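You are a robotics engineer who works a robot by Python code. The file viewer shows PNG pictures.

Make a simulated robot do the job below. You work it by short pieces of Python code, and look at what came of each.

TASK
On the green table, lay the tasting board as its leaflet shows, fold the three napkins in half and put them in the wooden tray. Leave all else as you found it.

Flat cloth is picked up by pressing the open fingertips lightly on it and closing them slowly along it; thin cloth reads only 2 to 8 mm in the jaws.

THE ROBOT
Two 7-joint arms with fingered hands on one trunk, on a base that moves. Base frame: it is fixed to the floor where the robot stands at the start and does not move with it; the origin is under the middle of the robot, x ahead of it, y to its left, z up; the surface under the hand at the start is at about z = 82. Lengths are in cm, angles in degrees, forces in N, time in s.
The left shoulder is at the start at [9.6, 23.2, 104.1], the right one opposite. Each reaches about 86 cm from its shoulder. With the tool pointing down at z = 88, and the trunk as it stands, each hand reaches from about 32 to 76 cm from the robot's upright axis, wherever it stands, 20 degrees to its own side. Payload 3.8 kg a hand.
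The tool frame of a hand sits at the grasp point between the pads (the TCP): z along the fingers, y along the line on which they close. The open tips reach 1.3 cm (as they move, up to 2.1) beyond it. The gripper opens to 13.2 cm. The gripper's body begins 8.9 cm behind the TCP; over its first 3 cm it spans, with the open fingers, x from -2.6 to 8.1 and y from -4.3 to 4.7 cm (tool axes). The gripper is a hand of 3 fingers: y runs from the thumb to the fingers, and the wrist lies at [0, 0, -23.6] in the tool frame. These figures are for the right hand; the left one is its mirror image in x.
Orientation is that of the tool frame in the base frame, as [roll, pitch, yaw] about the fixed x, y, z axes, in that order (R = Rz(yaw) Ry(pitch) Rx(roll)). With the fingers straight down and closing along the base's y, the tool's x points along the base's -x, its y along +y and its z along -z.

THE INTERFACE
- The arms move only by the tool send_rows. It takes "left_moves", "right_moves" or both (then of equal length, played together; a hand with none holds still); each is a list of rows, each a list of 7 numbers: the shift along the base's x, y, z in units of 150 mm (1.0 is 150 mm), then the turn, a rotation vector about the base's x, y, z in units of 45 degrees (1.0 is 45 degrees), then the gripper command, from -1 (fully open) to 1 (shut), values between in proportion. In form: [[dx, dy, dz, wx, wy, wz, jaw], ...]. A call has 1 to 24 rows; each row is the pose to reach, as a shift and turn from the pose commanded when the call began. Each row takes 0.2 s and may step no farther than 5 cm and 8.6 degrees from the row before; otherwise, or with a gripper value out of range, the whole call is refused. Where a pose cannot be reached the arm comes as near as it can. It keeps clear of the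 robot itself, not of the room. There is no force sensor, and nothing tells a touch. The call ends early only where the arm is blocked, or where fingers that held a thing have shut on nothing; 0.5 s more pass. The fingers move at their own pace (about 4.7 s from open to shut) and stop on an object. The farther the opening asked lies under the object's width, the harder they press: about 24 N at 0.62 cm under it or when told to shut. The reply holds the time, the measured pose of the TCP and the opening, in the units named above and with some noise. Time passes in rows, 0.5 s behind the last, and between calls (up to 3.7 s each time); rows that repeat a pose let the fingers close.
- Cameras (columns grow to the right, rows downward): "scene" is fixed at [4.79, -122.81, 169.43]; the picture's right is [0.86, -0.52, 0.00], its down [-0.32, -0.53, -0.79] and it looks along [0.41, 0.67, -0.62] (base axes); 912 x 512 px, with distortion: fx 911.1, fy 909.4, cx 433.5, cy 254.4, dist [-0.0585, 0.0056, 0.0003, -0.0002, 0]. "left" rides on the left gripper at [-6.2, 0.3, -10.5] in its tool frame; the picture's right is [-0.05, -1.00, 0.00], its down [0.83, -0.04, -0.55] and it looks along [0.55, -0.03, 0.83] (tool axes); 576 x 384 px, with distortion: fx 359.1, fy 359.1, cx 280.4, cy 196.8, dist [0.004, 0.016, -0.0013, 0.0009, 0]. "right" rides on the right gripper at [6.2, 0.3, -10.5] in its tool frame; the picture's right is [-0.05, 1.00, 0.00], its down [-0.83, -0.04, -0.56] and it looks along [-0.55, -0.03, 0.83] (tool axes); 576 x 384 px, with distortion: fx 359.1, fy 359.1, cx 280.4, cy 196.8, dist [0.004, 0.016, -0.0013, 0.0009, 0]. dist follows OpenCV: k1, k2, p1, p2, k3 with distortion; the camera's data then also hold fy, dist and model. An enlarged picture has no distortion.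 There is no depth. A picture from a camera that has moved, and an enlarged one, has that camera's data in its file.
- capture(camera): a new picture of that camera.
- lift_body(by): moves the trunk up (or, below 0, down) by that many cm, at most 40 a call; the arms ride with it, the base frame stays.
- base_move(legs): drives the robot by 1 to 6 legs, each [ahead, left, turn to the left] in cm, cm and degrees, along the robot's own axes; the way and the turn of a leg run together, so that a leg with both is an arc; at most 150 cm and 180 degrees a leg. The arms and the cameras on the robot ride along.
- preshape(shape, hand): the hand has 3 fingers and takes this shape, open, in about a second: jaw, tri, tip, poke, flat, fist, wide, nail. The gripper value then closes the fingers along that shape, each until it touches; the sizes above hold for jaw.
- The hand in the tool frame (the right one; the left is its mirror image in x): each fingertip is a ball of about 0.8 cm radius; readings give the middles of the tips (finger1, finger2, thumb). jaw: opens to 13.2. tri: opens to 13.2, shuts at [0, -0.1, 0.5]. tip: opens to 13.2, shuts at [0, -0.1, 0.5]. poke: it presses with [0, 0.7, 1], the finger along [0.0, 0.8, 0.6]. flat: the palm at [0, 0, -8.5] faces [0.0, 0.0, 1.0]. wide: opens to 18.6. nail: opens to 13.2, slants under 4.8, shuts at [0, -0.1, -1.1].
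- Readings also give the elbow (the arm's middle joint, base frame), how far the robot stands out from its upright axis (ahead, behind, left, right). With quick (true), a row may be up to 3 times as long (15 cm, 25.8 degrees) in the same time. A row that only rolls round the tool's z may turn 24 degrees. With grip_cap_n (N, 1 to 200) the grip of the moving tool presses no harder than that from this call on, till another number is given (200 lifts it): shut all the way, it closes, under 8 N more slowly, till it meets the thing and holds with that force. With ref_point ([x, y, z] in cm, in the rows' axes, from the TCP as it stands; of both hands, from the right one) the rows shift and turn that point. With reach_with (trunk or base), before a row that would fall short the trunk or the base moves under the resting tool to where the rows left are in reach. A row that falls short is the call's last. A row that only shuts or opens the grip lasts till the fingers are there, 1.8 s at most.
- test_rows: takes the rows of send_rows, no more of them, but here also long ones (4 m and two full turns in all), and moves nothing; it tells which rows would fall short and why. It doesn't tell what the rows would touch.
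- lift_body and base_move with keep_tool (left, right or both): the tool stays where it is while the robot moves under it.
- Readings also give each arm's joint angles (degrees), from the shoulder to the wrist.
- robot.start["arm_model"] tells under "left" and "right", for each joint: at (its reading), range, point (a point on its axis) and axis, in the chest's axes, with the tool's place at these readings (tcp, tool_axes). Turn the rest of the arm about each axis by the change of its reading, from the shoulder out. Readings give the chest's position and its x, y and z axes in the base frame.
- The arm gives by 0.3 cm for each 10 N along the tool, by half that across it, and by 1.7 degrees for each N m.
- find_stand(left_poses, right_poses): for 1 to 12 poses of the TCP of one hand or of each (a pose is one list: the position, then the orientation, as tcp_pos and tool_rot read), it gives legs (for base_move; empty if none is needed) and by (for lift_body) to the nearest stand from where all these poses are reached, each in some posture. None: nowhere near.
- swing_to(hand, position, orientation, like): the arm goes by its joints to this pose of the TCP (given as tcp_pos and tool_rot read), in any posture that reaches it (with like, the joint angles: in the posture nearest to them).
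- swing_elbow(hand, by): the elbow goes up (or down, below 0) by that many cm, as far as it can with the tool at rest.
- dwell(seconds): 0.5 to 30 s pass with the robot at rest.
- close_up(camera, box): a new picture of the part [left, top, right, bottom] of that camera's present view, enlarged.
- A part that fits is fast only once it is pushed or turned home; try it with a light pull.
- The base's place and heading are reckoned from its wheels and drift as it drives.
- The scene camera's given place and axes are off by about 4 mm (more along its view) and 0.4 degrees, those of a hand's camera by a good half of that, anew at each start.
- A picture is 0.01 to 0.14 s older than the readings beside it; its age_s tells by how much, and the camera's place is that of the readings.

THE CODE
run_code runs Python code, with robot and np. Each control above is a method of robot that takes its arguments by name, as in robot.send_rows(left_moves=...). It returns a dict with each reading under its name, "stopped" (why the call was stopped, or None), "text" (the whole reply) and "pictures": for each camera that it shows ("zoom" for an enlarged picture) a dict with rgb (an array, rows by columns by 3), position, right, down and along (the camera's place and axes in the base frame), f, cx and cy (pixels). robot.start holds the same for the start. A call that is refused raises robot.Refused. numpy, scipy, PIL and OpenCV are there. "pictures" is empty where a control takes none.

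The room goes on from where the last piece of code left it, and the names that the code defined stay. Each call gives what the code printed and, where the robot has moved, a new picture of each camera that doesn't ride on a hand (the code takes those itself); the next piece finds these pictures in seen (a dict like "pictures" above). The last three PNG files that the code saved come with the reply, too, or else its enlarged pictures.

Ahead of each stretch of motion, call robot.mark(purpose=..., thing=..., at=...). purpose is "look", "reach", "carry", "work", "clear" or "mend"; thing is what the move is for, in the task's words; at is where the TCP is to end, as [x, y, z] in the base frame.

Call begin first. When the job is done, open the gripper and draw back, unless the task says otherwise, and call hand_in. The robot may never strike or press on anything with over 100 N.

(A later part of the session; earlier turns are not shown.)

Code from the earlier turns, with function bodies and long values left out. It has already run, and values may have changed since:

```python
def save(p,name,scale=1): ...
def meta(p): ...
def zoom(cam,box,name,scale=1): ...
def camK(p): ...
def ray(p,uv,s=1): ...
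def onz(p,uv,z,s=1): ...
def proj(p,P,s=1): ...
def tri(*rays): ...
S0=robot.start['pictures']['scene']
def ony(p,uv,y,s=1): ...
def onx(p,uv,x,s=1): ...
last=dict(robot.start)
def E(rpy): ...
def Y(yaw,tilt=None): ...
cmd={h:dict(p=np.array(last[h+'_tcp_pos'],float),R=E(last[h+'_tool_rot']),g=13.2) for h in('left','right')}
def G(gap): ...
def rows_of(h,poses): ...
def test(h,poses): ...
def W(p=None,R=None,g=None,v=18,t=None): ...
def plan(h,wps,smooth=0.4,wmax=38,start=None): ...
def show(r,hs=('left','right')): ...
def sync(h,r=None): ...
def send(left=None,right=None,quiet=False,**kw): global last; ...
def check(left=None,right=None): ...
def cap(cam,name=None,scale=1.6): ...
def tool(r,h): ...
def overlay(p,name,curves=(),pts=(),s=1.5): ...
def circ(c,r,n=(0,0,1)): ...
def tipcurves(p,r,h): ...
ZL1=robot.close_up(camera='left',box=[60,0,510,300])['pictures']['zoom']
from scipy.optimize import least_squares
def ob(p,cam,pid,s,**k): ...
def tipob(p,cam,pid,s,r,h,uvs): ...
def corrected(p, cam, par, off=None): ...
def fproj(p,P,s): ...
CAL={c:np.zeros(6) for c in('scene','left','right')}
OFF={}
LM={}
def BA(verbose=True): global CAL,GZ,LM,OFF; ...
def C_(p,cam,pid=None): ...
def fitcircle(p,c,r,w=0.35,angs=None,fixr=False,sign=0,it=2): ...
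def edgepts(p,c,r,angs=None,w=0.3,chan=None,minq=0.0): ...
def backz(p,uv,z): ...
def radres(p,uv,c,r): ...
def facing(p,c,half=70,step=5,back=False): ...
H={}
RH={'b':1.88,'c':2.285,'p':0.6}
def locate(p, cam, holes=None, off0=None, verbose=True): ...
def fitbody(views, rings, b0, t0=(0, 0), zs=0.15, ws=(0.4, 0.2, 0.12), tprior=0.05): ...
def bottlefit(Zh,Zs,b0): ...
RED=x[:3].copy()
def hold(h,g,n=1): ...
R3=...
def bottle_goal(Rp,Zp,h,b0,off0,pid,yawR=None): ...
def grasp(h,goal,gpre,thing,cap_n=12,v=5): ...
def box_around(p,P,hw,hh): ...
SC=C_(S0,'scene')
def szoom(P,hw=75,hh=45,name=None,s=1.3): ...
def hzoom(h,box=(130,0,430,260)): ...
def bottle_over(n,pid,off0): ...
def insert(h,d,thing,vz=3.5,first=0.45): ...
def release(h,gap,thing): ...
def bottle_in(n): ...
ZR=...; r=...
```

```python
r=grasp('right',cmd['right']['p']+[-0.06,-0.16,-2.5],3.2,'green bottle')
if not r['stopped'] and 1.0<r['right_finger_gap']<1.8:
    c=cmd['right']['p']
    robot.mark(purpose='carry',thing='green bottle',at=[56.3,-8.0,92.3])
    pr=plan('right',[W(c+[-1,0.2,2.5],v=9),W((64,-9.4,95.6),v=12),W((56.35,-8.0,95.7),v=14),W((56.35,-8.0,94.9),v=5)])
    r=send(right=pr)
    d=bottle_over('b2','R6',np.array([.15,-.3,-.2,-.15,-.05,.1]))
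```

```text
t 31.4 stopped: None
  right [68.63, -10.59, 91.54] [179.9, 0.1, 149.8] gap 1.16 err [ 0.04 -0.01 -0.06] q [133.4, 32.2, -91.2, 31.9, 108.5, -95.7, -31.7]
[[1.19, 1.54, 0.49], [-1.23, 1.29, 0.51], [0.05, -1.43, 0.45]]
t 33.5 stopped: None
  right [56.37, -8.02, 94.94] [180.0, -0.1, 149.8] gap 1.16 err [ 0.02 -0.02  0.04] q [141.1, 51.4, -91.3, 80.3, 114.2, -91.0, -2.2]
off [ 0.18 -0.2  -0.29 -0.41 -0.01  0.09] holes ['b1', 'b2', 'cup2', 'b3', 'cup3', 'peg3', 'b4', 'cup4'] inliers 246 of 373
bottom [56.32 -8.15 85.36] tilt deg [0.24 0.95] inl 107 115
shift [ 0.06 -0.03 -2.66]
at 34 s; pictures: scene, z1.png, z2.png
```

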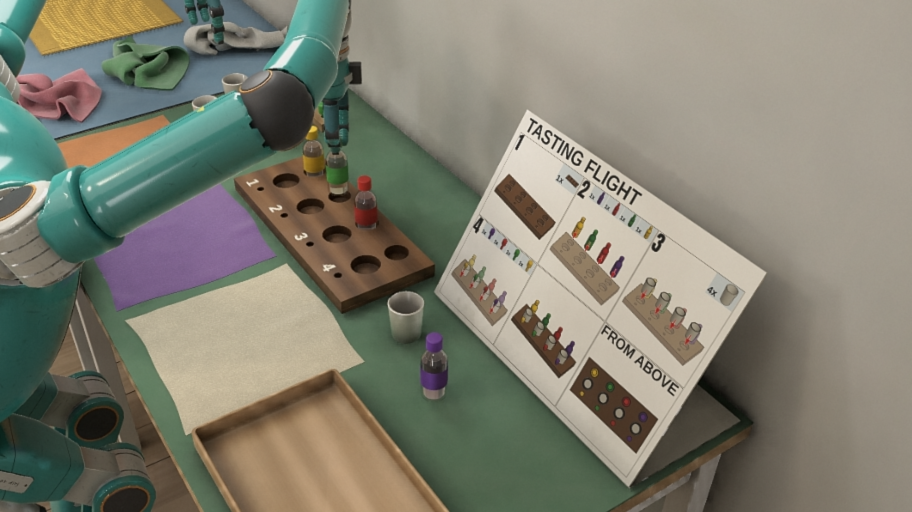

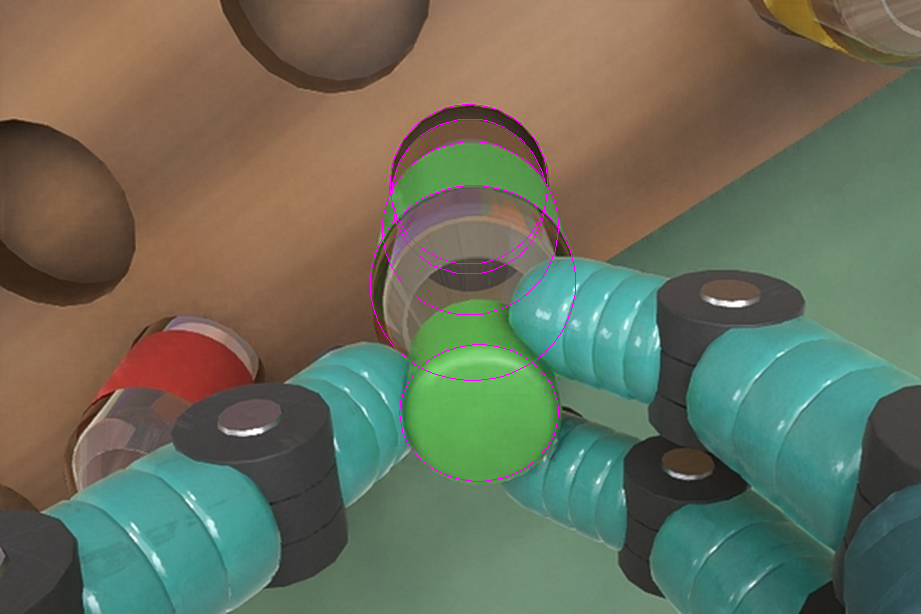

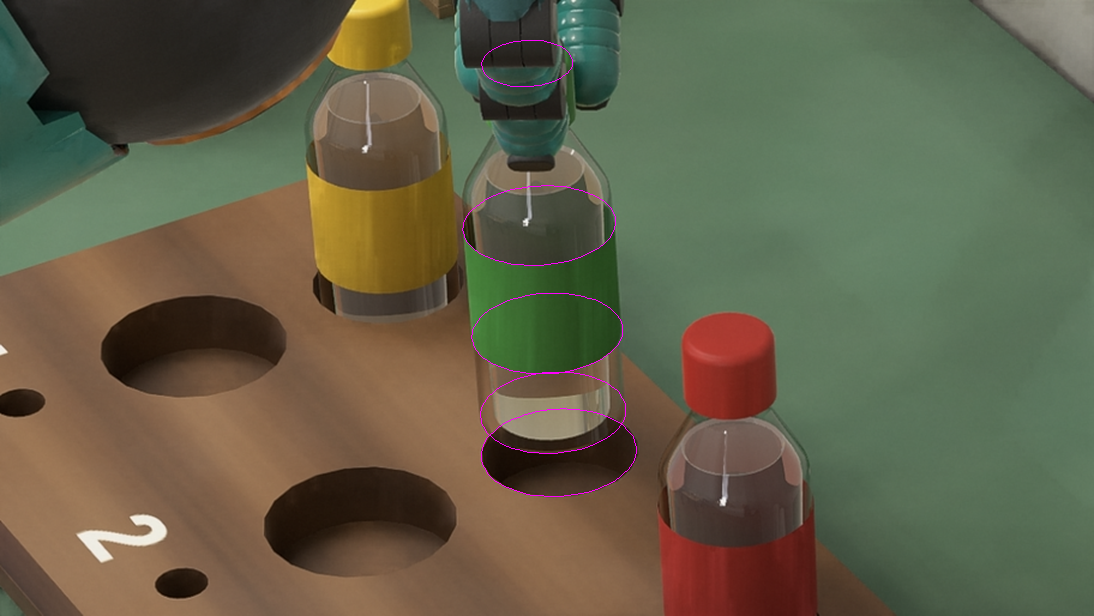

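```python
r=insert('right',np.array([.06,-.04,-2.63]),'green bottle')
if not r['stopped'] and abs(r['right_tcp_pos'][2]-cmd['right']['p'][2])<0.15 and bottle_in('b2'):
    release('right',4.2,'green bottle')
cA=LM['cupA'];z=szoom(cA-[0,0,3],75,45)
e=edgepts(z,cA,2.5,facing(z,cA,100,4,back=True),w=.2,chan=(-1,-1,-1))
s=least_squares(lambda x:radres(z,e,[x[0],x[1],87.75],x[2]),[*cA[:2],2.5],loss='cauchy',f_scale=.03);print(s.x)
cA=np.r_[s.x[:2],87.75]
e2=edgepts(z,np.r_[cA[:2],82.15],2.0,facing(z,cA,80,4),w=.3)
s2=least_squares(lambda x:radres(z,e2,[cA[0],cA[1],x[0]],x[1]),[82.1,2.0],loss='cauchy',f_scale=.03);print(s2.x)
overlay(z,'z1.png',[circ(cA,s.x[2]),circ(np.r_[cA[:2],s2.x[0]],s2.x[1])],s=1.5)
q=C_(ZL1,'left','L1');cC=LM['cupC']
e=edgepts(q,cC,2.5,None,w=.25,chan=(-1,-1,-1))
s=least_squares(lambda x:radres(q,e,[x[0],x[1],87.75],x[2]),[*cC[:2],2.5],loss='cauchy',f_scale=.03);print(s.x)
```

```text
t 34.9 stopped: None
  right [56.45, -8.05, 92.34] [-179.9, -0.1, 149.8] gap 1.16 err [ 0.04 -0.01  0.07] q [138.6, 51.5, -91.5, 82.2, 112.4, -88.5, -1.3]
bottom [56.38 -8.08 82.7 ] tilt deg [0.72 1.01] inl 60 69
[ 50.45 -40.67   2.5 ]
[82.1   2.02]
[46.58 27.73  2.52]
at 36 s; pictures: scene, z2.png, z1.png
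```

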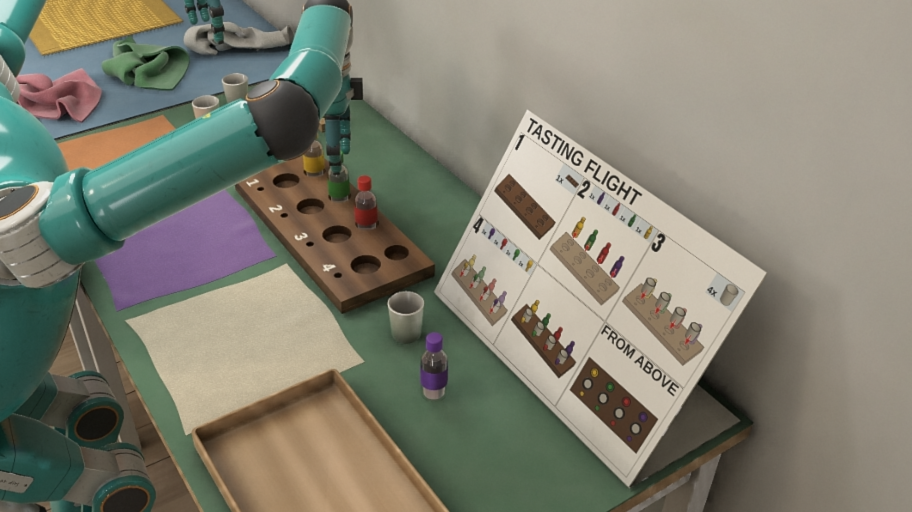

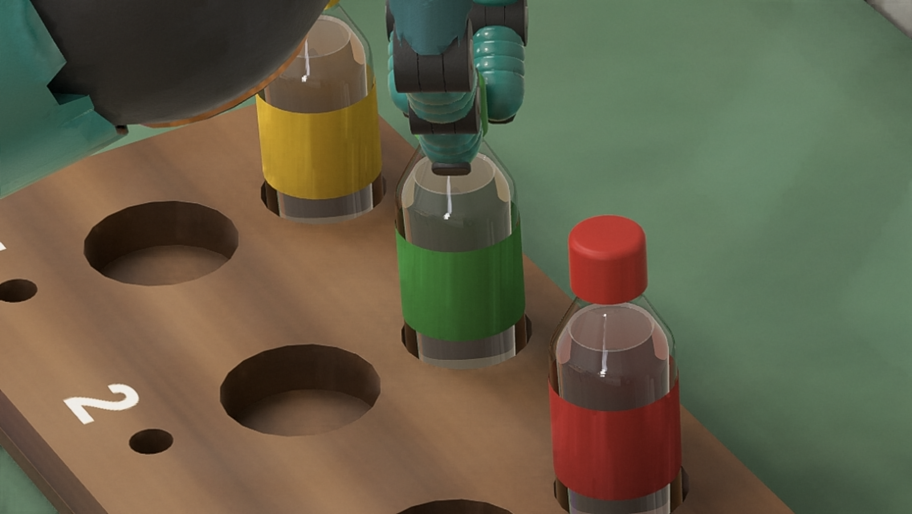

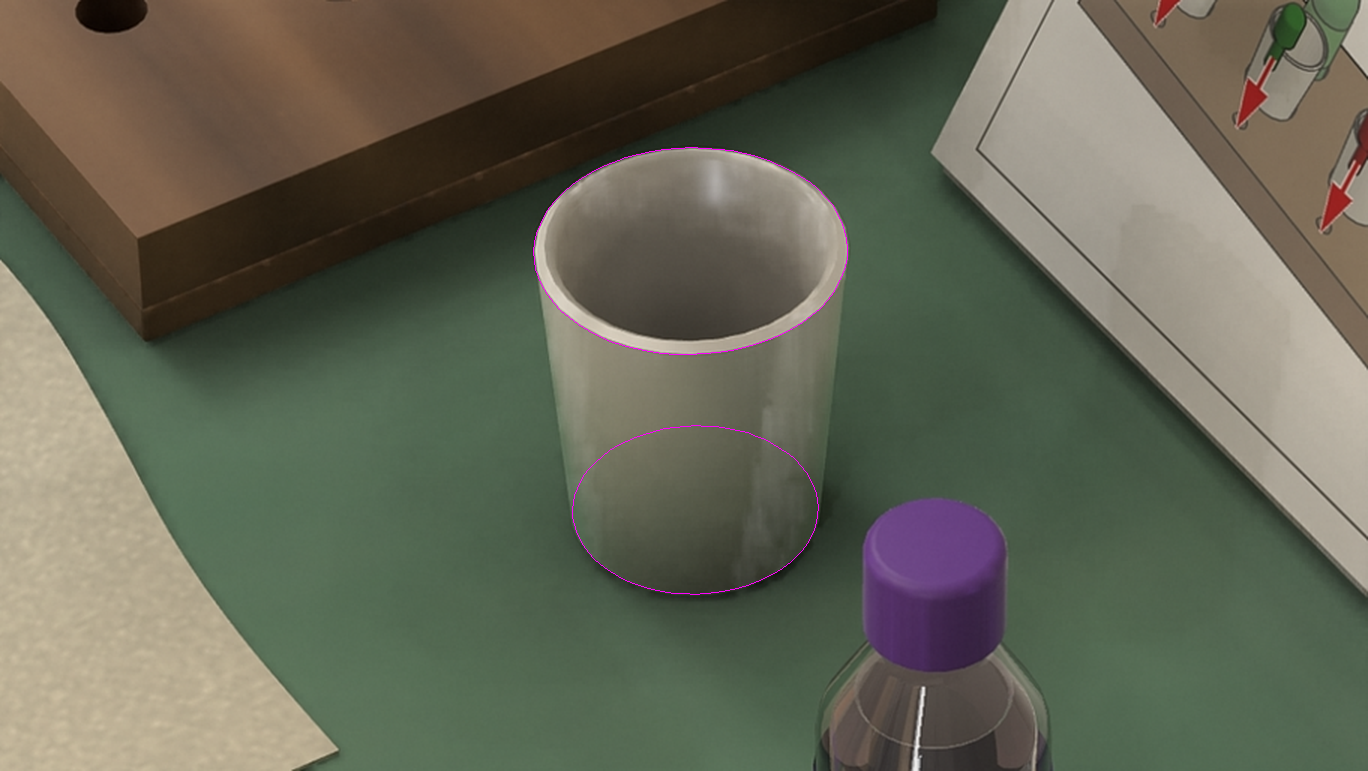

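```python
c=cmd['right']['p']
pr=plan('right',[W(c+[0,0,3.8],v=10),W((50,-30,97),v=22),W((48.05,-51.9,96),v=22),W((48.05,-51.9,94.2),v=7)])
pl=plan('left',[W((46.5,27.4,94),180,7.4,v=6),W((46.5,27.4,90.3),v=5)])
if check(pl,pr):
    robot.mark(purpose='reach',thing='purple bottle',at=[48.05,-51.9,94.2])
    r=send(pl,pr)
    R7=cap('right');ZR=hzoom('right');save(ZR,'z1.png',2)
    ZL=hzoom('left',(100,0,460,300));save(ZL,'z2.png',2)
```

```text
t 40.0 stopped: None
  left [46.49, 27.39, 90.29] [-179.9, -0.1, 179.8] gap 7.56 err [-0.01 -0.01 -0.01] q [124.6, 89.6, -79.0, 114.9, -72.6, 91.7, -36.7]
  right [47.98, -51.92, 94.15] [-179.9, 0.0, 149.9] gap 4.12 err [-0.07 -0.02 -0.05] q [129.9, 105.1, -89.4, 84.8, 104.3, -99.1, -51.9]
at 40 s; pictures: scene, z1.png, z2.png
```

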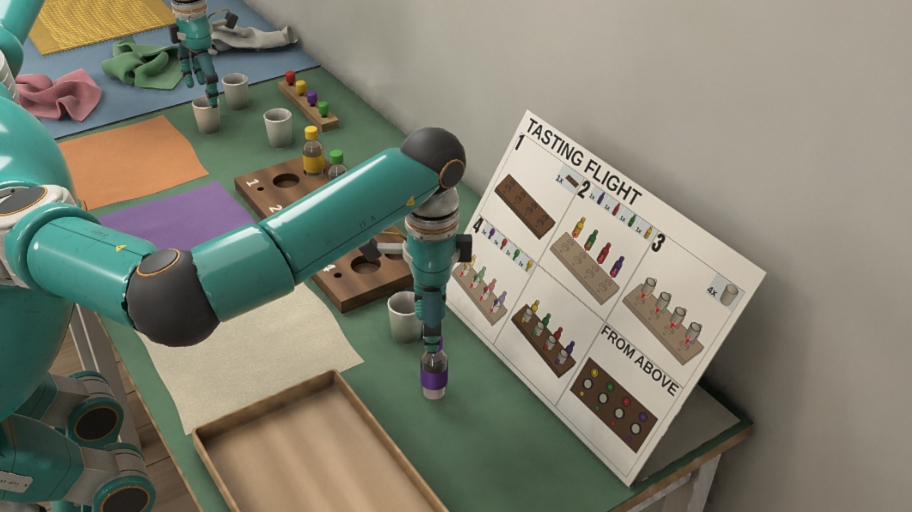

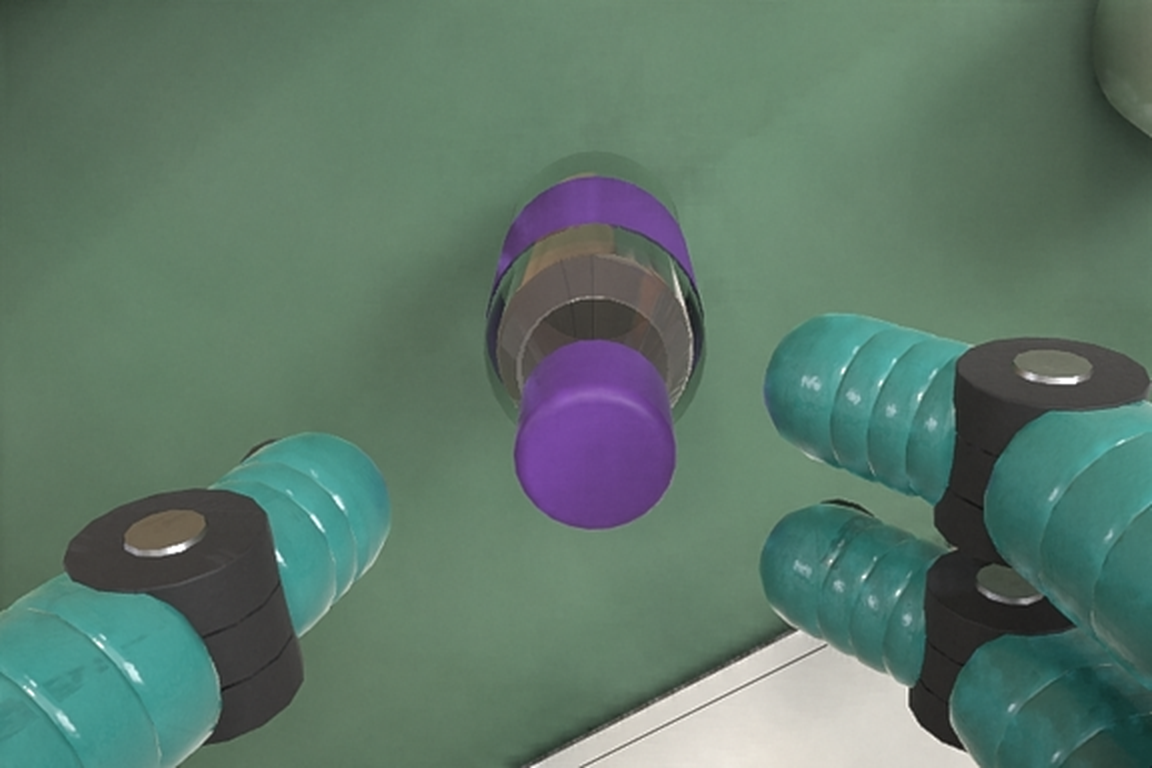

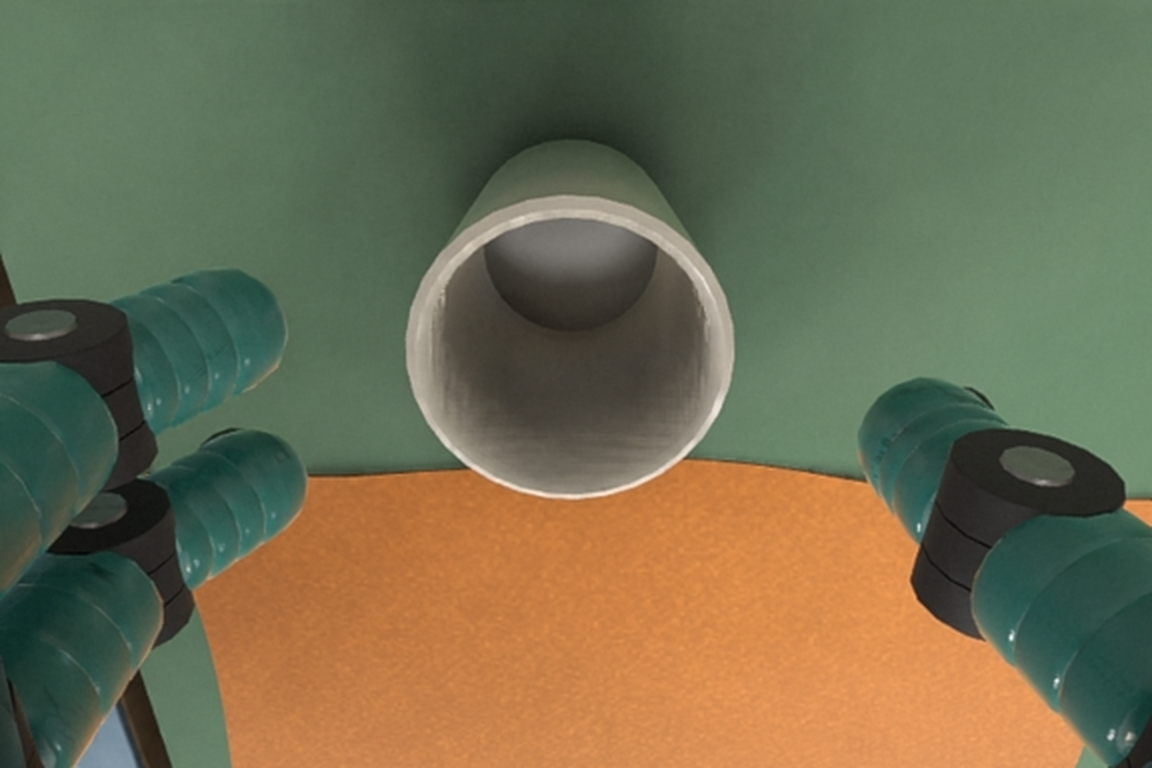

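```python
def Hc(p,h): return corrected(p,h,CAL[h],np.array([0,0,0,-.2,0,0]) if h=='right' else np.zeros(6))  # told frame
q=Hc(ZR,'right');t,R=tool(last,'right');b0=np.array([48.4,-52,82.1])
rings=[(0,5.37,1.8,facing(q,b0,55)),(0,2.36,1.8,facing(q,b0,55)),(0,9.8,1.03,facing(q,b0,90,back=True))]
x,cur=fitbody([q],rings,b0,zs=0.2,tprior=1e-4);overlay(q,'z1.png',cur,s=2)
gR=x[:3]+[0,0,9.45]-R.apply([.12,.05,0])-(t-cmd['right']['p']);print(gR)
def cupfit(q,b0,zs=0.3,tprior=1e-4,extra=None,angs=None):
    views=[q];rings=[(0,5.75,2.5,np.arange(0,360,5) if angs is None else angs),(0,0.1,2.02,facing(q,b0,50))]
    if extra is not None:
        views.append(extra);rings+=[(1,5.75,2.5,facing(extra,b0,100,back=True)),(1,0.1,2.02,facing(extra,b0,70))]
    return fitbody(views,rings,b0,zs=zs,tprior=tprior,ws=(.3,.15,.1))
q=Hc(ZL,'left');t,R=tool(last,'left')
x,cur=cupfit(q,np.array([46.4,27.45,81.9]));overlay(q,'z2.png',cur,s=2)
gL=x[:3]+[0,0,5.75-0.9]-R.apply([0,.07,0])-(t-cmd['left']['p']);print(gL)
```

```text
bottom [ 48.32 -52.    82.22] tilt deg [-0. -0.] inl 81 86
[ 48.47 -52.08  91.72]
bottom [46.49 27.45 82.01] tilt deg [ 0. -0.] inl 96 96
[46.5  27.39 86.87]
at 40 s; pictures: z1.png, z2.png
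```

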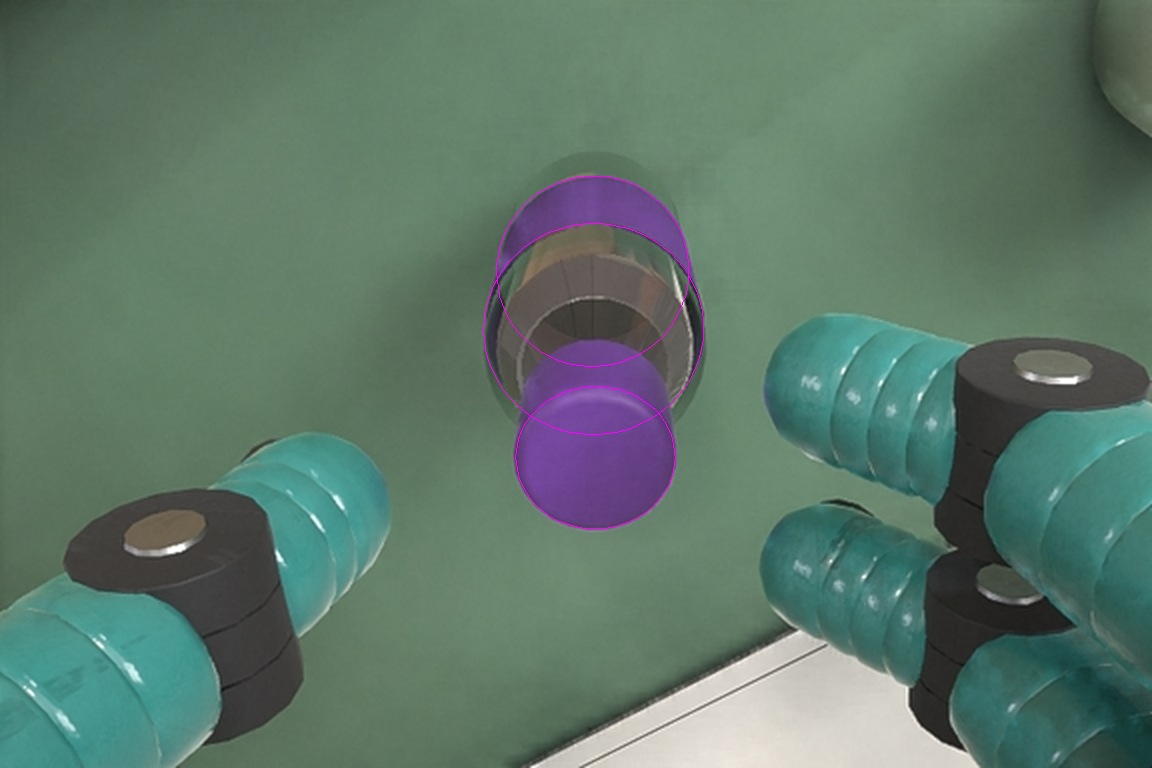

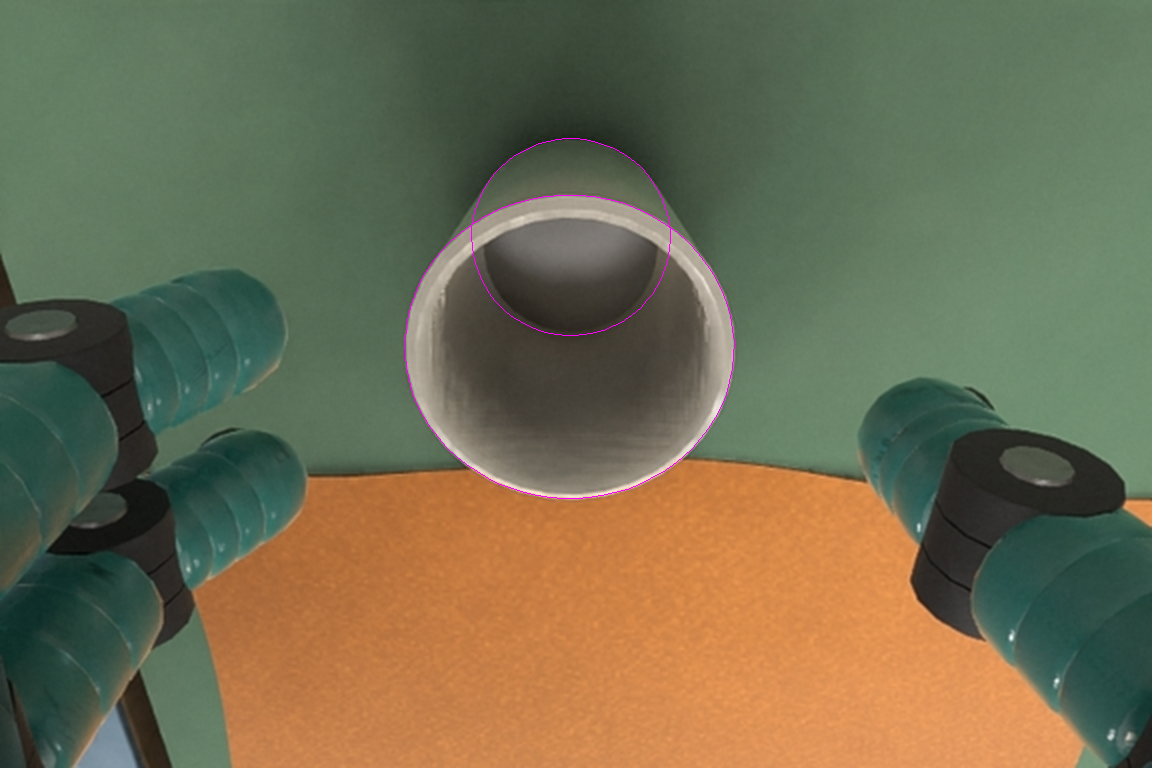

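```python
def down(h,goal,gpre,v=5):
    goal=np.array(goal,float);c=cmd[h]['p'];mid=np.r_[goal[:2],goal[2]+0.6*(c[2]-goal[2])]
    return plan(h,[W(mid,v=v*1.3),W(goal,None,gpre,v=v)])
def padto(a,b):
    n=max(len(a),len(b));return a+[a[-1]]*(n-len(a)),b+[b[-1]]*(n-len(b))
def shut(p,g=0.0): return p+[(p[-1][0],p[-1][1],g)]
robot.mark(purpose='reach',thing='purple bottle and cup',at=[48.45,-52.08,91.7])
pl,pr=padto(down('left',gL,6.4),down('right',[48.44,-52.08,91.72],3.2))
r=send(shut(pl),shut(pr),grip_cap_n=12);print(r['left_fingertips'],r['right_fingertips'])
if not r['stopped'] and 1.0<r['right_finger_gap']<1.8 and 4<r['left_finger_gap']<5:
    robot.mark(purpose='carry',thing='purple bottle',at=[57.0,-26.0,92.3])
    c=cmd['right']['p'];cl=cmd['left']['p']
    pr=plan('right',[W(c+[0,0,4],v=10),W((49.5,-48.5,99.3),v=14),W((55,-33,99),v=18),W((57.05,-25.98,96.5),v=14),W((57.05,-25.98,94.95),v=5)])
    pl=plan('left',[W(cl+[0,0,3.8],v=8),W((47.5,12,91.5),v=14),W((50.55,0.45,91.2),v=13),W((50.55,0.45,90.1),v=4)])
    if check(pl,pr):
        r=send(pl,pr)
        d=bottle_over('b4','R8',np.array([-.05,-.4,-.2,-.1,-.1,.15]))
        L8=cap('left','l.png')
```

```text
t 43.2 stopped: None
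  left [46.48, 27.41, 86.89] [-179.9, -0.1, 179.8] gap 4.03 err [-0.02  0.02  0.02] q [120.6, 89.5, -80.2, 116.6, -75.9, 87.4, -36.2]
  right [48.45, -52.09, 91.64] [-179.9, 0.0, 149.9] gap 1.16 err [ 0.01 -0.01 -0.08] q [126.9, 105.0, -90.5, 85.5, 104.6, -94.9, -52.1]
[[-1.2, 2.78, 0.51], [1.22, 2.87, 0.41], [-0.03, -2.88, 0.41]] [[1.18, 1.38, 0.49], [-1.27, 1.27, 0.49], [0.04, -1.53, 0.47]]
t 46.9 stopped: None
  left [50.54, 0.41, 90.09] [-179.9, 0.1, 179.9] gap 3.99 err [-0.01 -0.04 -0.01] q [131.6, 43.9, -78.9, 90.9, -75.1, 91.4, -14.1]
  right [57.06, -25.97, 94.88] [179.9, -0.2, 149.9] gap 1.16 err [ 0.01  0.01 -0.07] q [132.9, 73.6, -85.3, 85.2, 108.1, -96.7, -18.9]
off [-0.01 -0.39 -0.15 -0.   -0.01 -0.02] holes ['b3', 'b4', 'cup4'] inliers 70 of 110
bottom [ 56.78 -26.26  85.22] tilt deg [0.82 0.66] inl 109 115
shift [ 0.22  0.01 -2.52]
at 47 s; pictures: scene, z1.png, z2.png, l.png
```

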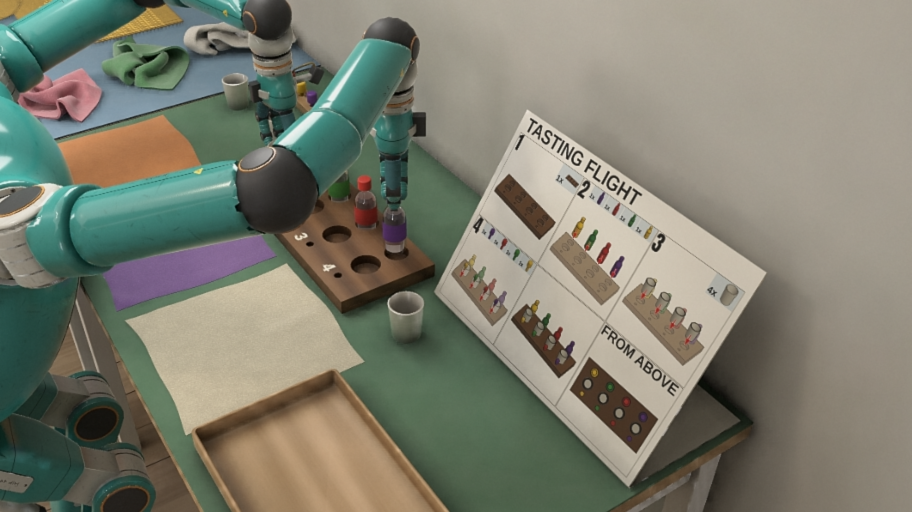

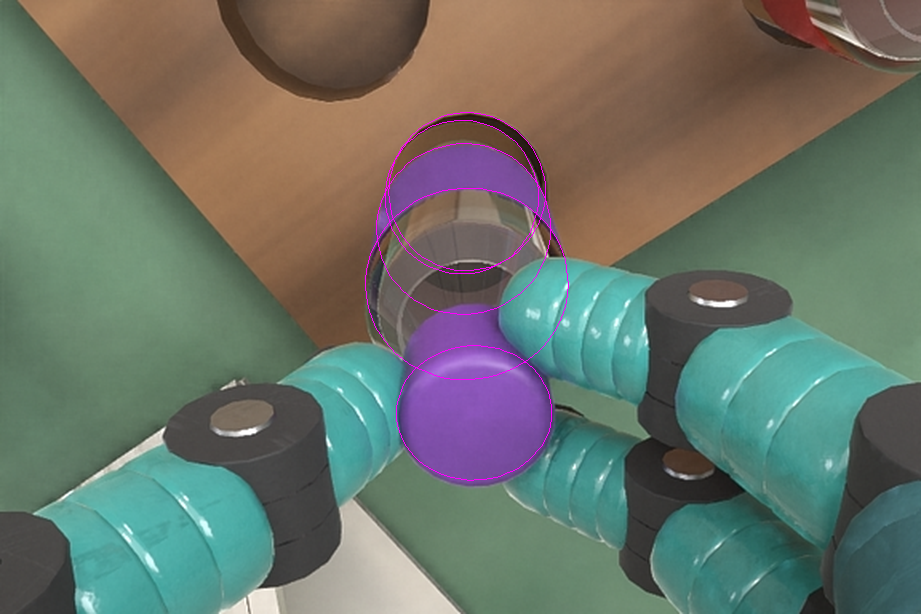

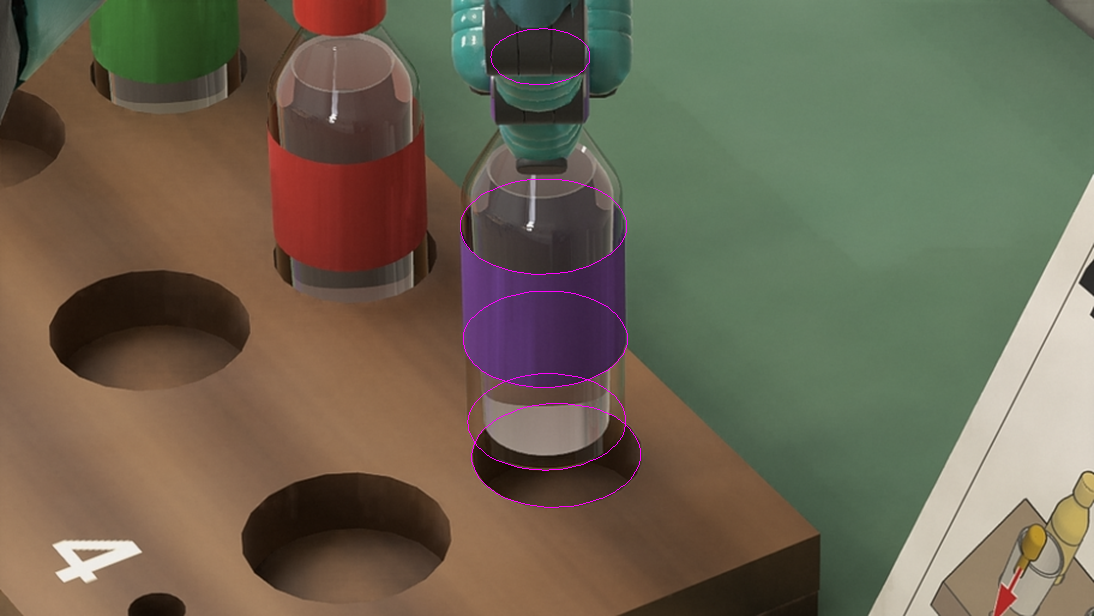

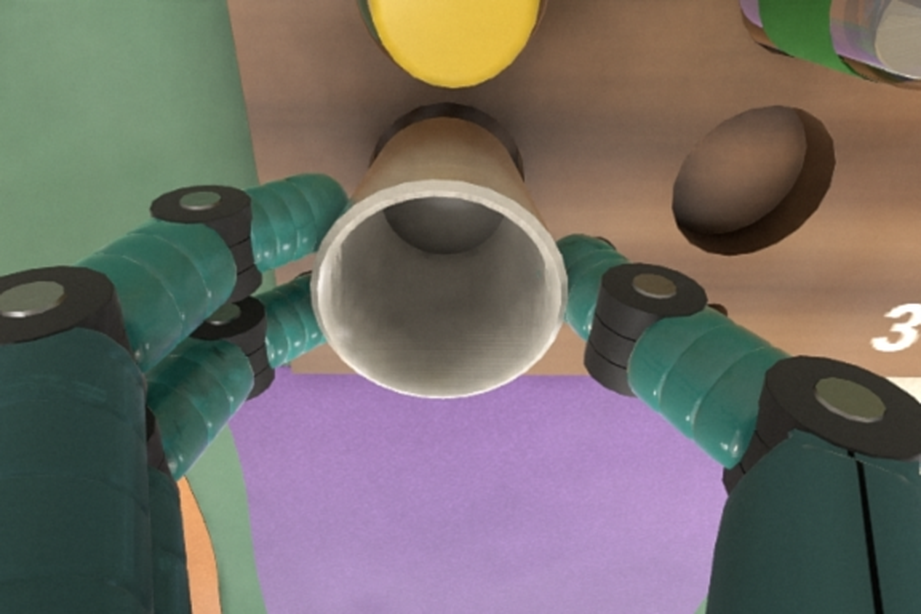

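```python
r=insert('right',np.array([.21,.0,-2.52]),'purple bottle')
if not r['stopped'] and abs(r['right_tcp_pos'][2]-cmd['right']['p'][2])<0.15 and bottle_in('b4'):
    release('right',5.0,'purple bottle')
def cup_over(h,n,pid,off0,scene=False,holes=None):
    Rp=cap(h);o=locate(Rp,h,off0=off0,holes=holes or [k for k in H if k[0]!='b']);OFF[pid]=o
    q=C_(hzoom(h,(100,0,460,300)),h,pid);t,R=tool(last,h)
    b0=t+o[:3]+R.apply([0,.07,4.85])
    zs_=szoom(b0+[0,0,2]) if scene else None
    x,cur=cupfit(q,b0,zs=.2,tprior=.03,extra=zs_)
    cur+=[circ(H[n],2.285)]
    overlay(q,'z1.png' if h=='left' else 'z3.png',cur,s=1.6)
    if scene: overlay(zs_,'z2.png',cur,s=1.2)
    d=np.r_[H[n][:2]-x[:2]-0.8*x[3:],82.70-x[2]];print('shift',d);return d
dL=cup_over('left','cup1','L8',np.array([.12,.2,.1,0,0,0]))
```

```text
t 48.3 stopped: None
  right [57.27, -25.92, 92.42] [179.9, -0.2, 149.9] gap 1.16 err [ 0.01  0.06 -0.01] q [130.3, 73.7, -85.4, 86.6, 106.8, -94.0, -18.5]
bottom [ 57.01 -26.13  82.7 ] tilt deg [1.15 0.96] inl 59 69
off [ 0.1   0.11  0.4   0.69 -0.72 -0.16] holes ['cup1', 'peg1', 'cup2', 'peg2'] inliers 142 of 246
bottom [50.84  0.77 85.62] tilt deg [-0.82 -0.16] inl 96 96
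shift [-0.16 -0.09 -2.92]
at 50 s; pictures: scene, z2.png, z1.png
```

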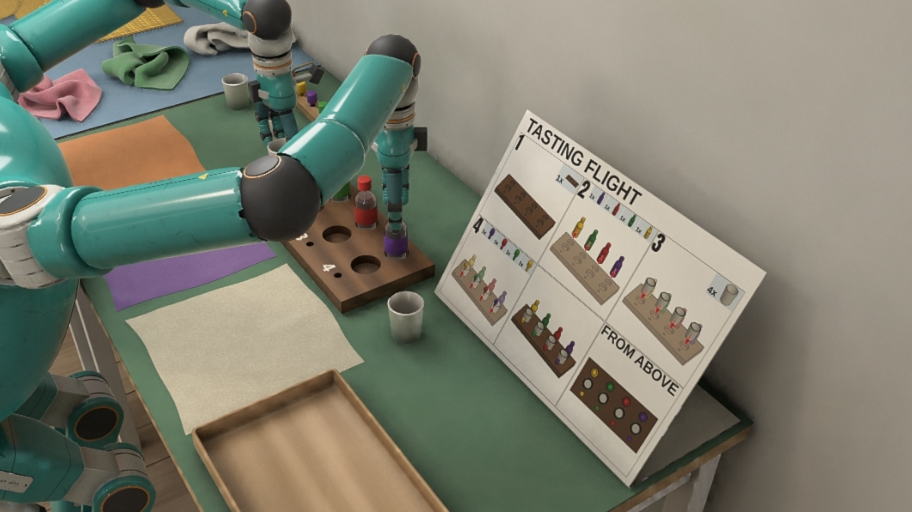

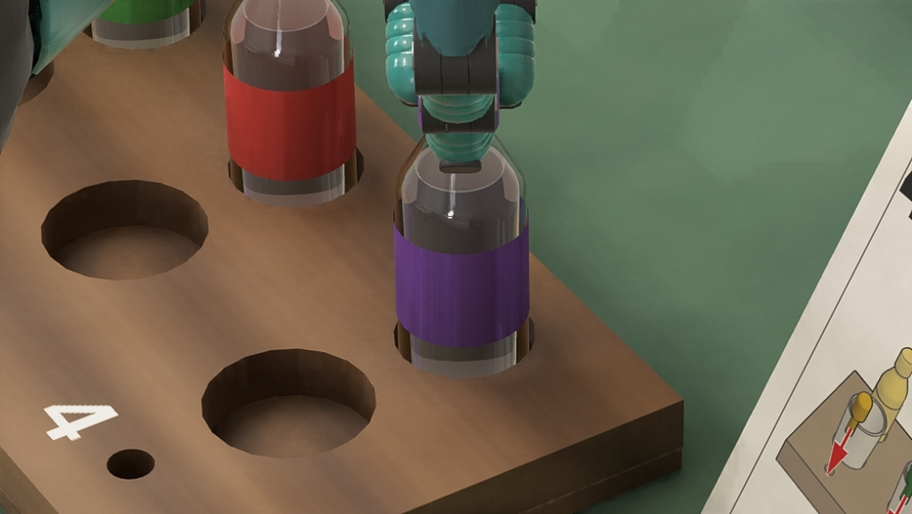

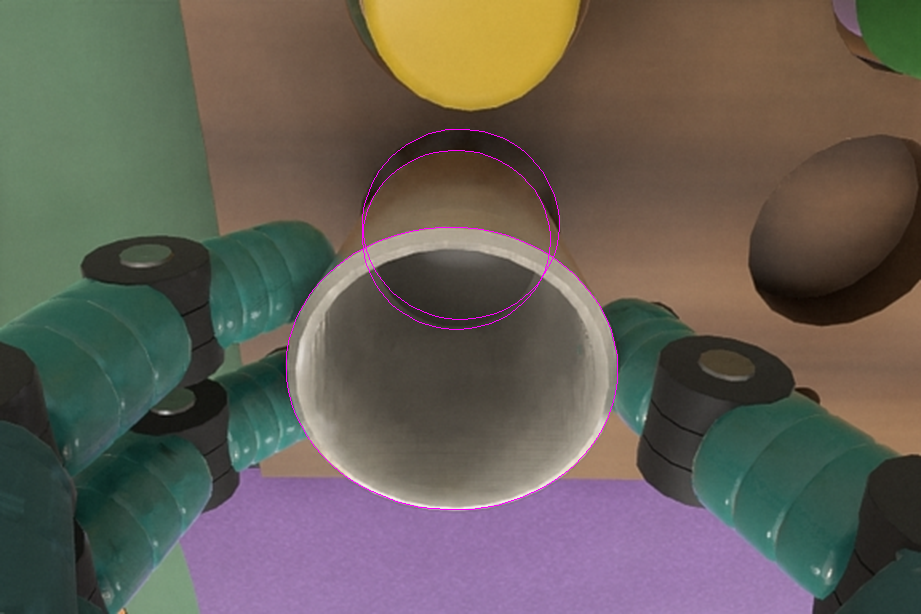

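```python
def rob(r): return np.sign(r)*np.sqrt(np.log1p(r*r))
def locate(p,cam,holes=None,off0=None,verbose=True,rs=0.1):
    off=np.zeros(6) if off0 is None else off0.copy();o0=off.copy()
    for w in(0.6,0.3,0.15):
        q=corrected(p,cam,CAL[cam],off);E_={}
        for n in(holes or H):
            if (np.array(H[n])-q['position'])@q['along']<3: continue
            e=edgepts(q,H[n],RH[n[0]],w=min(w,.45) if n[0]=='p' else w)
            if len(e)>8: E_[n]=e
        def f(o):
            q=corrected(p,cam,CAL[cam],o)
            return np.concatenate([0.35*rob(radres(q,e,H[n],RH[n[0]])/0.03) for n,e in E_.items()]+[(o[:3]-o0[:3])/0.4,(o[3:]-o0[3:])/rs])
        s=least_squares(f,off);off=s.x
    if verbose: print('off',off,'holes',list(E_),'inliers',int((np.abs(s.fun)<.29).sum()),'of',len(s.fun))
    return off
dL=cup_over('left','cup1','L8',np.array([.12,.2,.1,0,0,0]),holes=['cup1','cup2'])
overlay(C_(L8,'left','L8'),'z2.png',[circ(H[n],RH[n[0]]) for n in('cup1','cup2','peg2','b2')],s=2.2)
```

```text
off [ 0.25  0.28  0.12 -0.   -0.01 -0.01] holes ['cup1', 'cup2'] inliers 92 of 126
bottom [50.8   0.74 85.42] tilt deg [-0.1   0.52] inl 95 96
shift [-0.13 -0.07 -2.72]
at 50 s; pictures: z1.png, z2.png
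```

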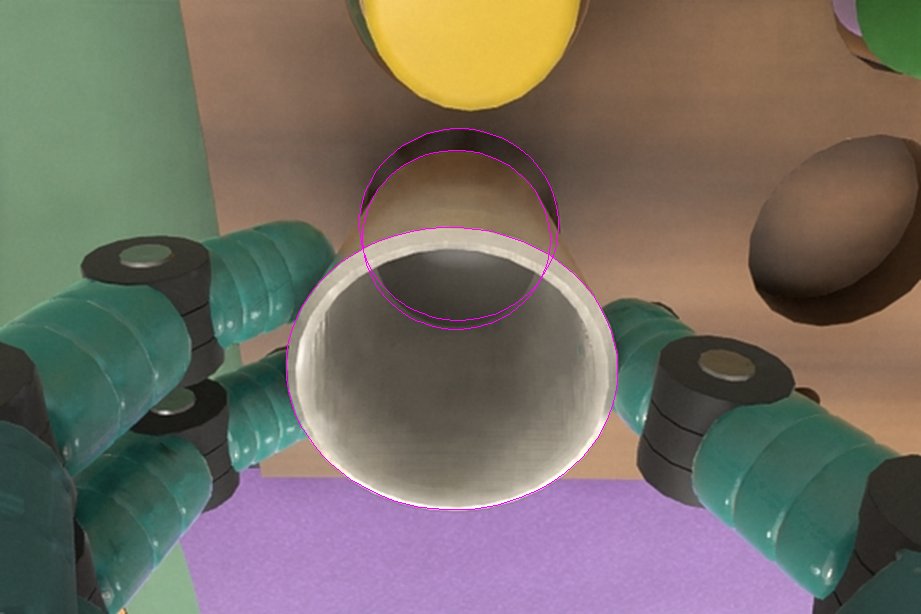

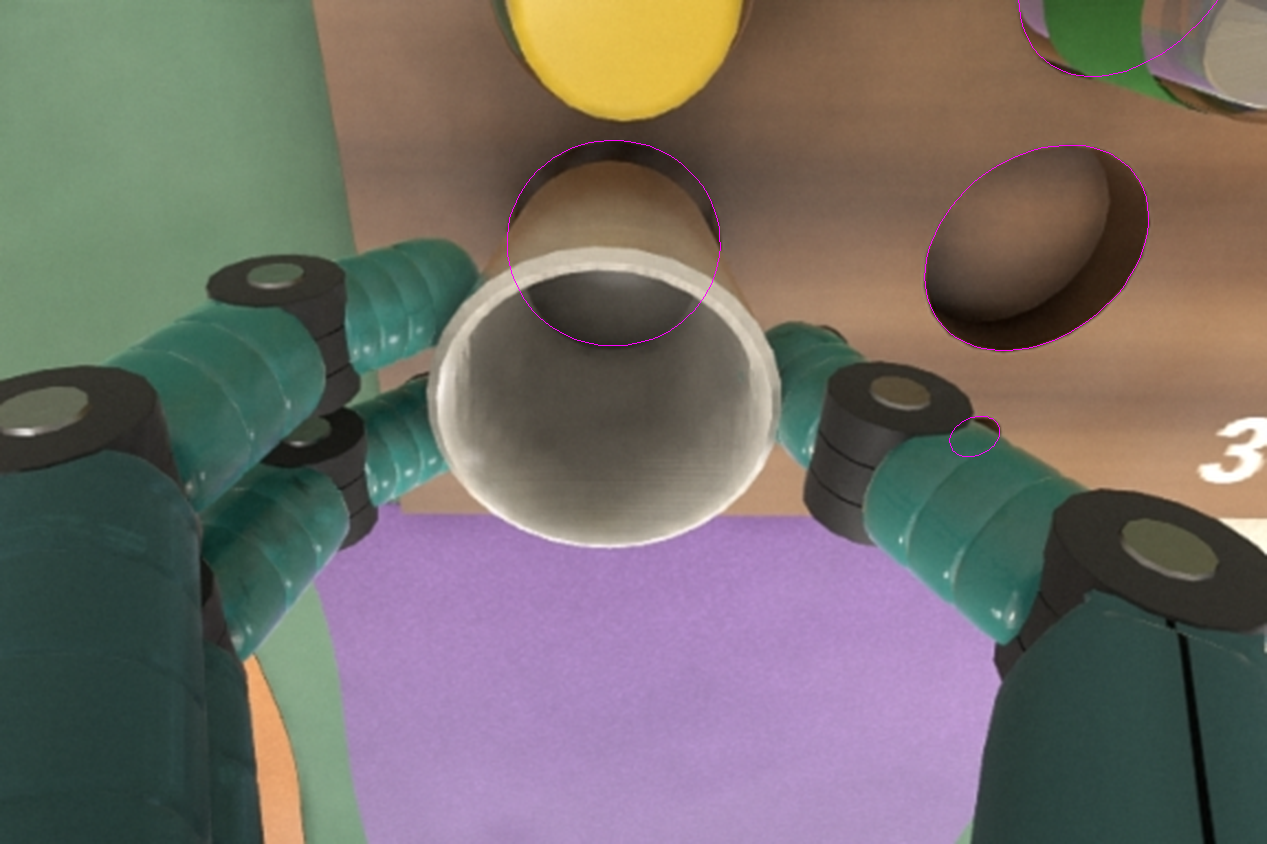

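```python
def insplan(h,d,vz=3.5,first=0.45):
    c=cmd[h]['p'];goal=c+d
    return plan(h,[W(np.r_[goal[:2],c[2]-first],v=3),W(goal,v=vz)])
def then(h,p,wps,**k):
    return p+plan(h,wps,start=dict(p=p[-1][0],R=p[-1][1],g=p[-1][2]),**k)
pl=insplan('left',np.array([-.13,-.07,-2.66]))
c=cmd['right']['p']
pr=plan('right',[W(c+[0,0,3.3],v=10),W((50.65,-40.45,94),175,7.2,v=15),W((50.65,-40.45,90.4),180,7.4,v=8)])
pl=then('left',pl,[W(t=0.2),W(g=6.3)],smooth=0.2)
print(len(pl),len(pr))
if check(pl,pr):
    robot.mark(purpose='carry',thing='cup',at=pl[-1][0].round(2).tolist())
    r=send(pl,pr)
    ZR=hzoom('right',(100,0,460,300));q=Hc(ZR,'right');t,R=tool(last,'right')
    x,cur=cupfit(q,np.array([50.65,-40.4,82.2]));overlay(q,'z2.png',cur,s=1.6)
    gR=x[:3]+[0,0,5.75-0.9]-R.apply([0.1,.05,0])-(t-cmd['right']['p']);print(gR)
    L9=cap('left','l.png')
    b0=np.r_[onz(SC,(278,115),87.75)[:2],82.0];print(b0)
    x,cur=fitbody([SC],[(0,5.75,2.5,np.arange(0,360,8)),(0,.1,2.02,facing(SC,b0,70))],b0,zs=.02,tprior=1e-4);CUPB=x[:3]
```

```text
20 12
t 54.6 stopped: None
  left [50.39, 0.35, 87.46] [-179.8, 0.1, 179.9] gap 6.27 err [-0.03 -0.03  0.02] q [130.2, 43.8, -81.2, 92.5, -76.4, 88.3, -13.3]
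  right [50.65, -40.42, 90.35] [179.8, -0.1, 179.8] gap 7.33 err [ 0.    0.03 -0.05] q [123.8, 97.0, -84.5, 96.9, 105.5, -92.6, -62.4]
bottom [ 50.66 -40.43  82.29] tilt deg [-0. -0.] inl 96 96
[ 50.76 -40.51  87.19]
[56.34 16.28 82.  ]
bottom [56.24 16.42 82.  ] tilt deg [ 0. -0.] inl 38 77
at 55 s; pictures: scene, z2.png, l.png
```

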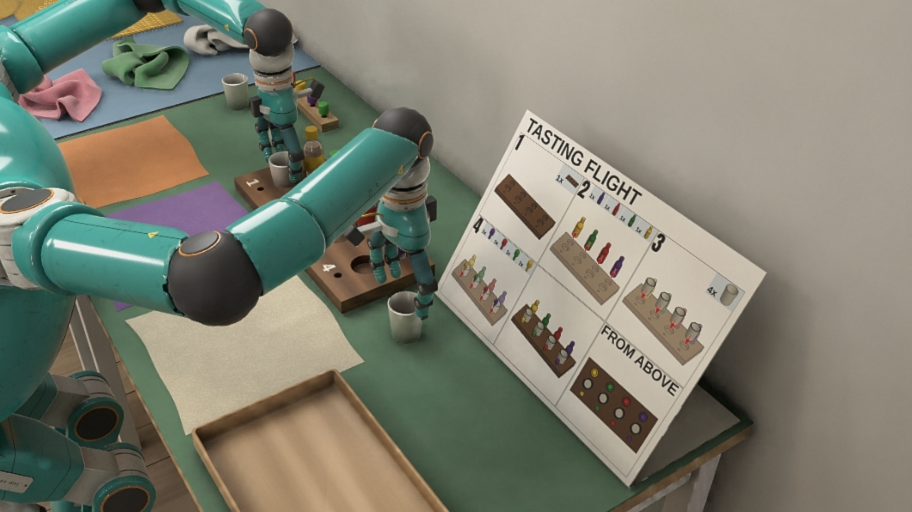

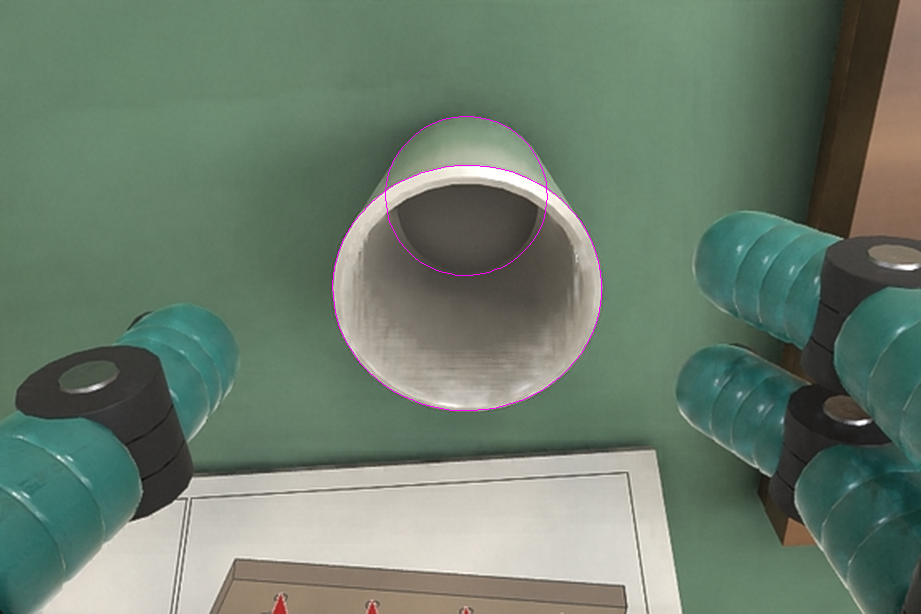

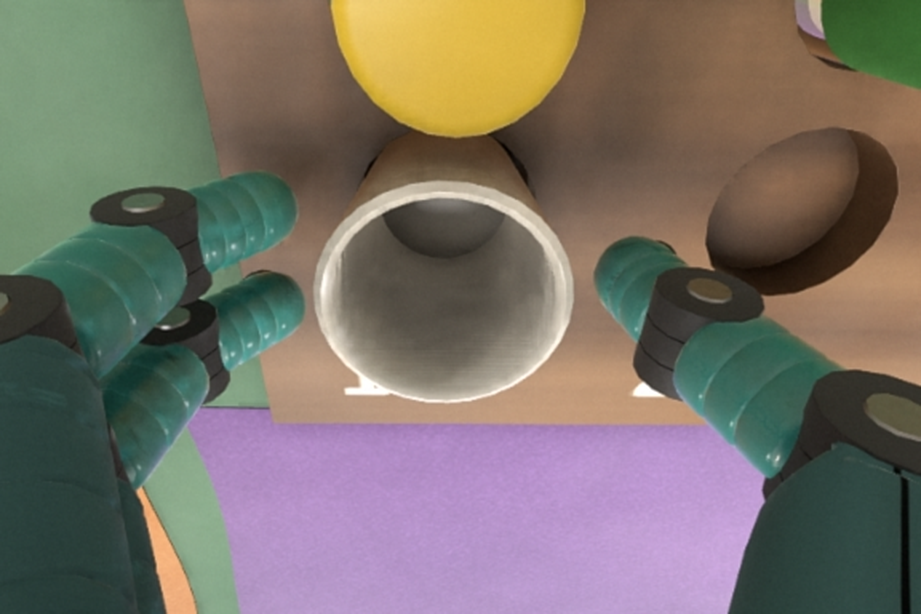

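```python
c=cmd['left']['p']
pl=plan('left',[W(c+[0,0,4.3],v=10),W((50.8,8.5,92.6),None,7.0,v=16),W((56.05,16.15,92),None,7.4,v=14),W((56.05,16.15,90.3),v=6)])
pr=down('right',[50.76,-40.51,87.15],6.2)
pr=then('right',pr,[W(g=3.0)],smooth=0.2);pr=shut(pr)
print(len(pl),len(pr))
robot.mark(purpose='reach',thing='cups',at=[50.76,-40.51,87.15])
r=send(pl,pr,grip_cap_n=12);print(r['right_fingertips'])
ZL=hzoom('left',(100,0,460,300));q=Hc(ZL,'left');t,R=tool(last,'left')
x,cur=cupfit(q,np.array([56.05,16.15,81.95]));overlay(q,'z2.png',cur,s=1.6)
gL=x[:3]+[0,0,5.75-0.9]-R.apply([0,.07,0])-(t-cmd['left']['p']);print(gL)
L10=cap('left','l.png');R10=cap('right','r.png')
```

```text
12 14
t 57.8 stopped: None
  left [56.05, 16.15, 90.32] [-179.8, 0.1, 179.9] gap 7.23 err [0.   0.   0.02] q [126.7, 63.2, -79.2, 90.4, -76.1, 93.3, -34.4]
  right [50.73, -40.5, 87.1] [179.8, -0.1, 179.8] gap 4.16 err [-0.03  0.01 -0.05] q [120.0, 96.9, -85.6, 98.4, 104.2, -87.7, -62.1]
[[1.19, 2.91, 0.51], [-1.22, 2.96, 0.49], [-0.05, -2.76, 0.48]]
bottom [56.01 16.02 81.95] tilt deg [ 0. -0.] inl 96 96
[56.01 15.95 86.78]
at 58 s; pictures: scene, z2.png, l.png, r.png
```

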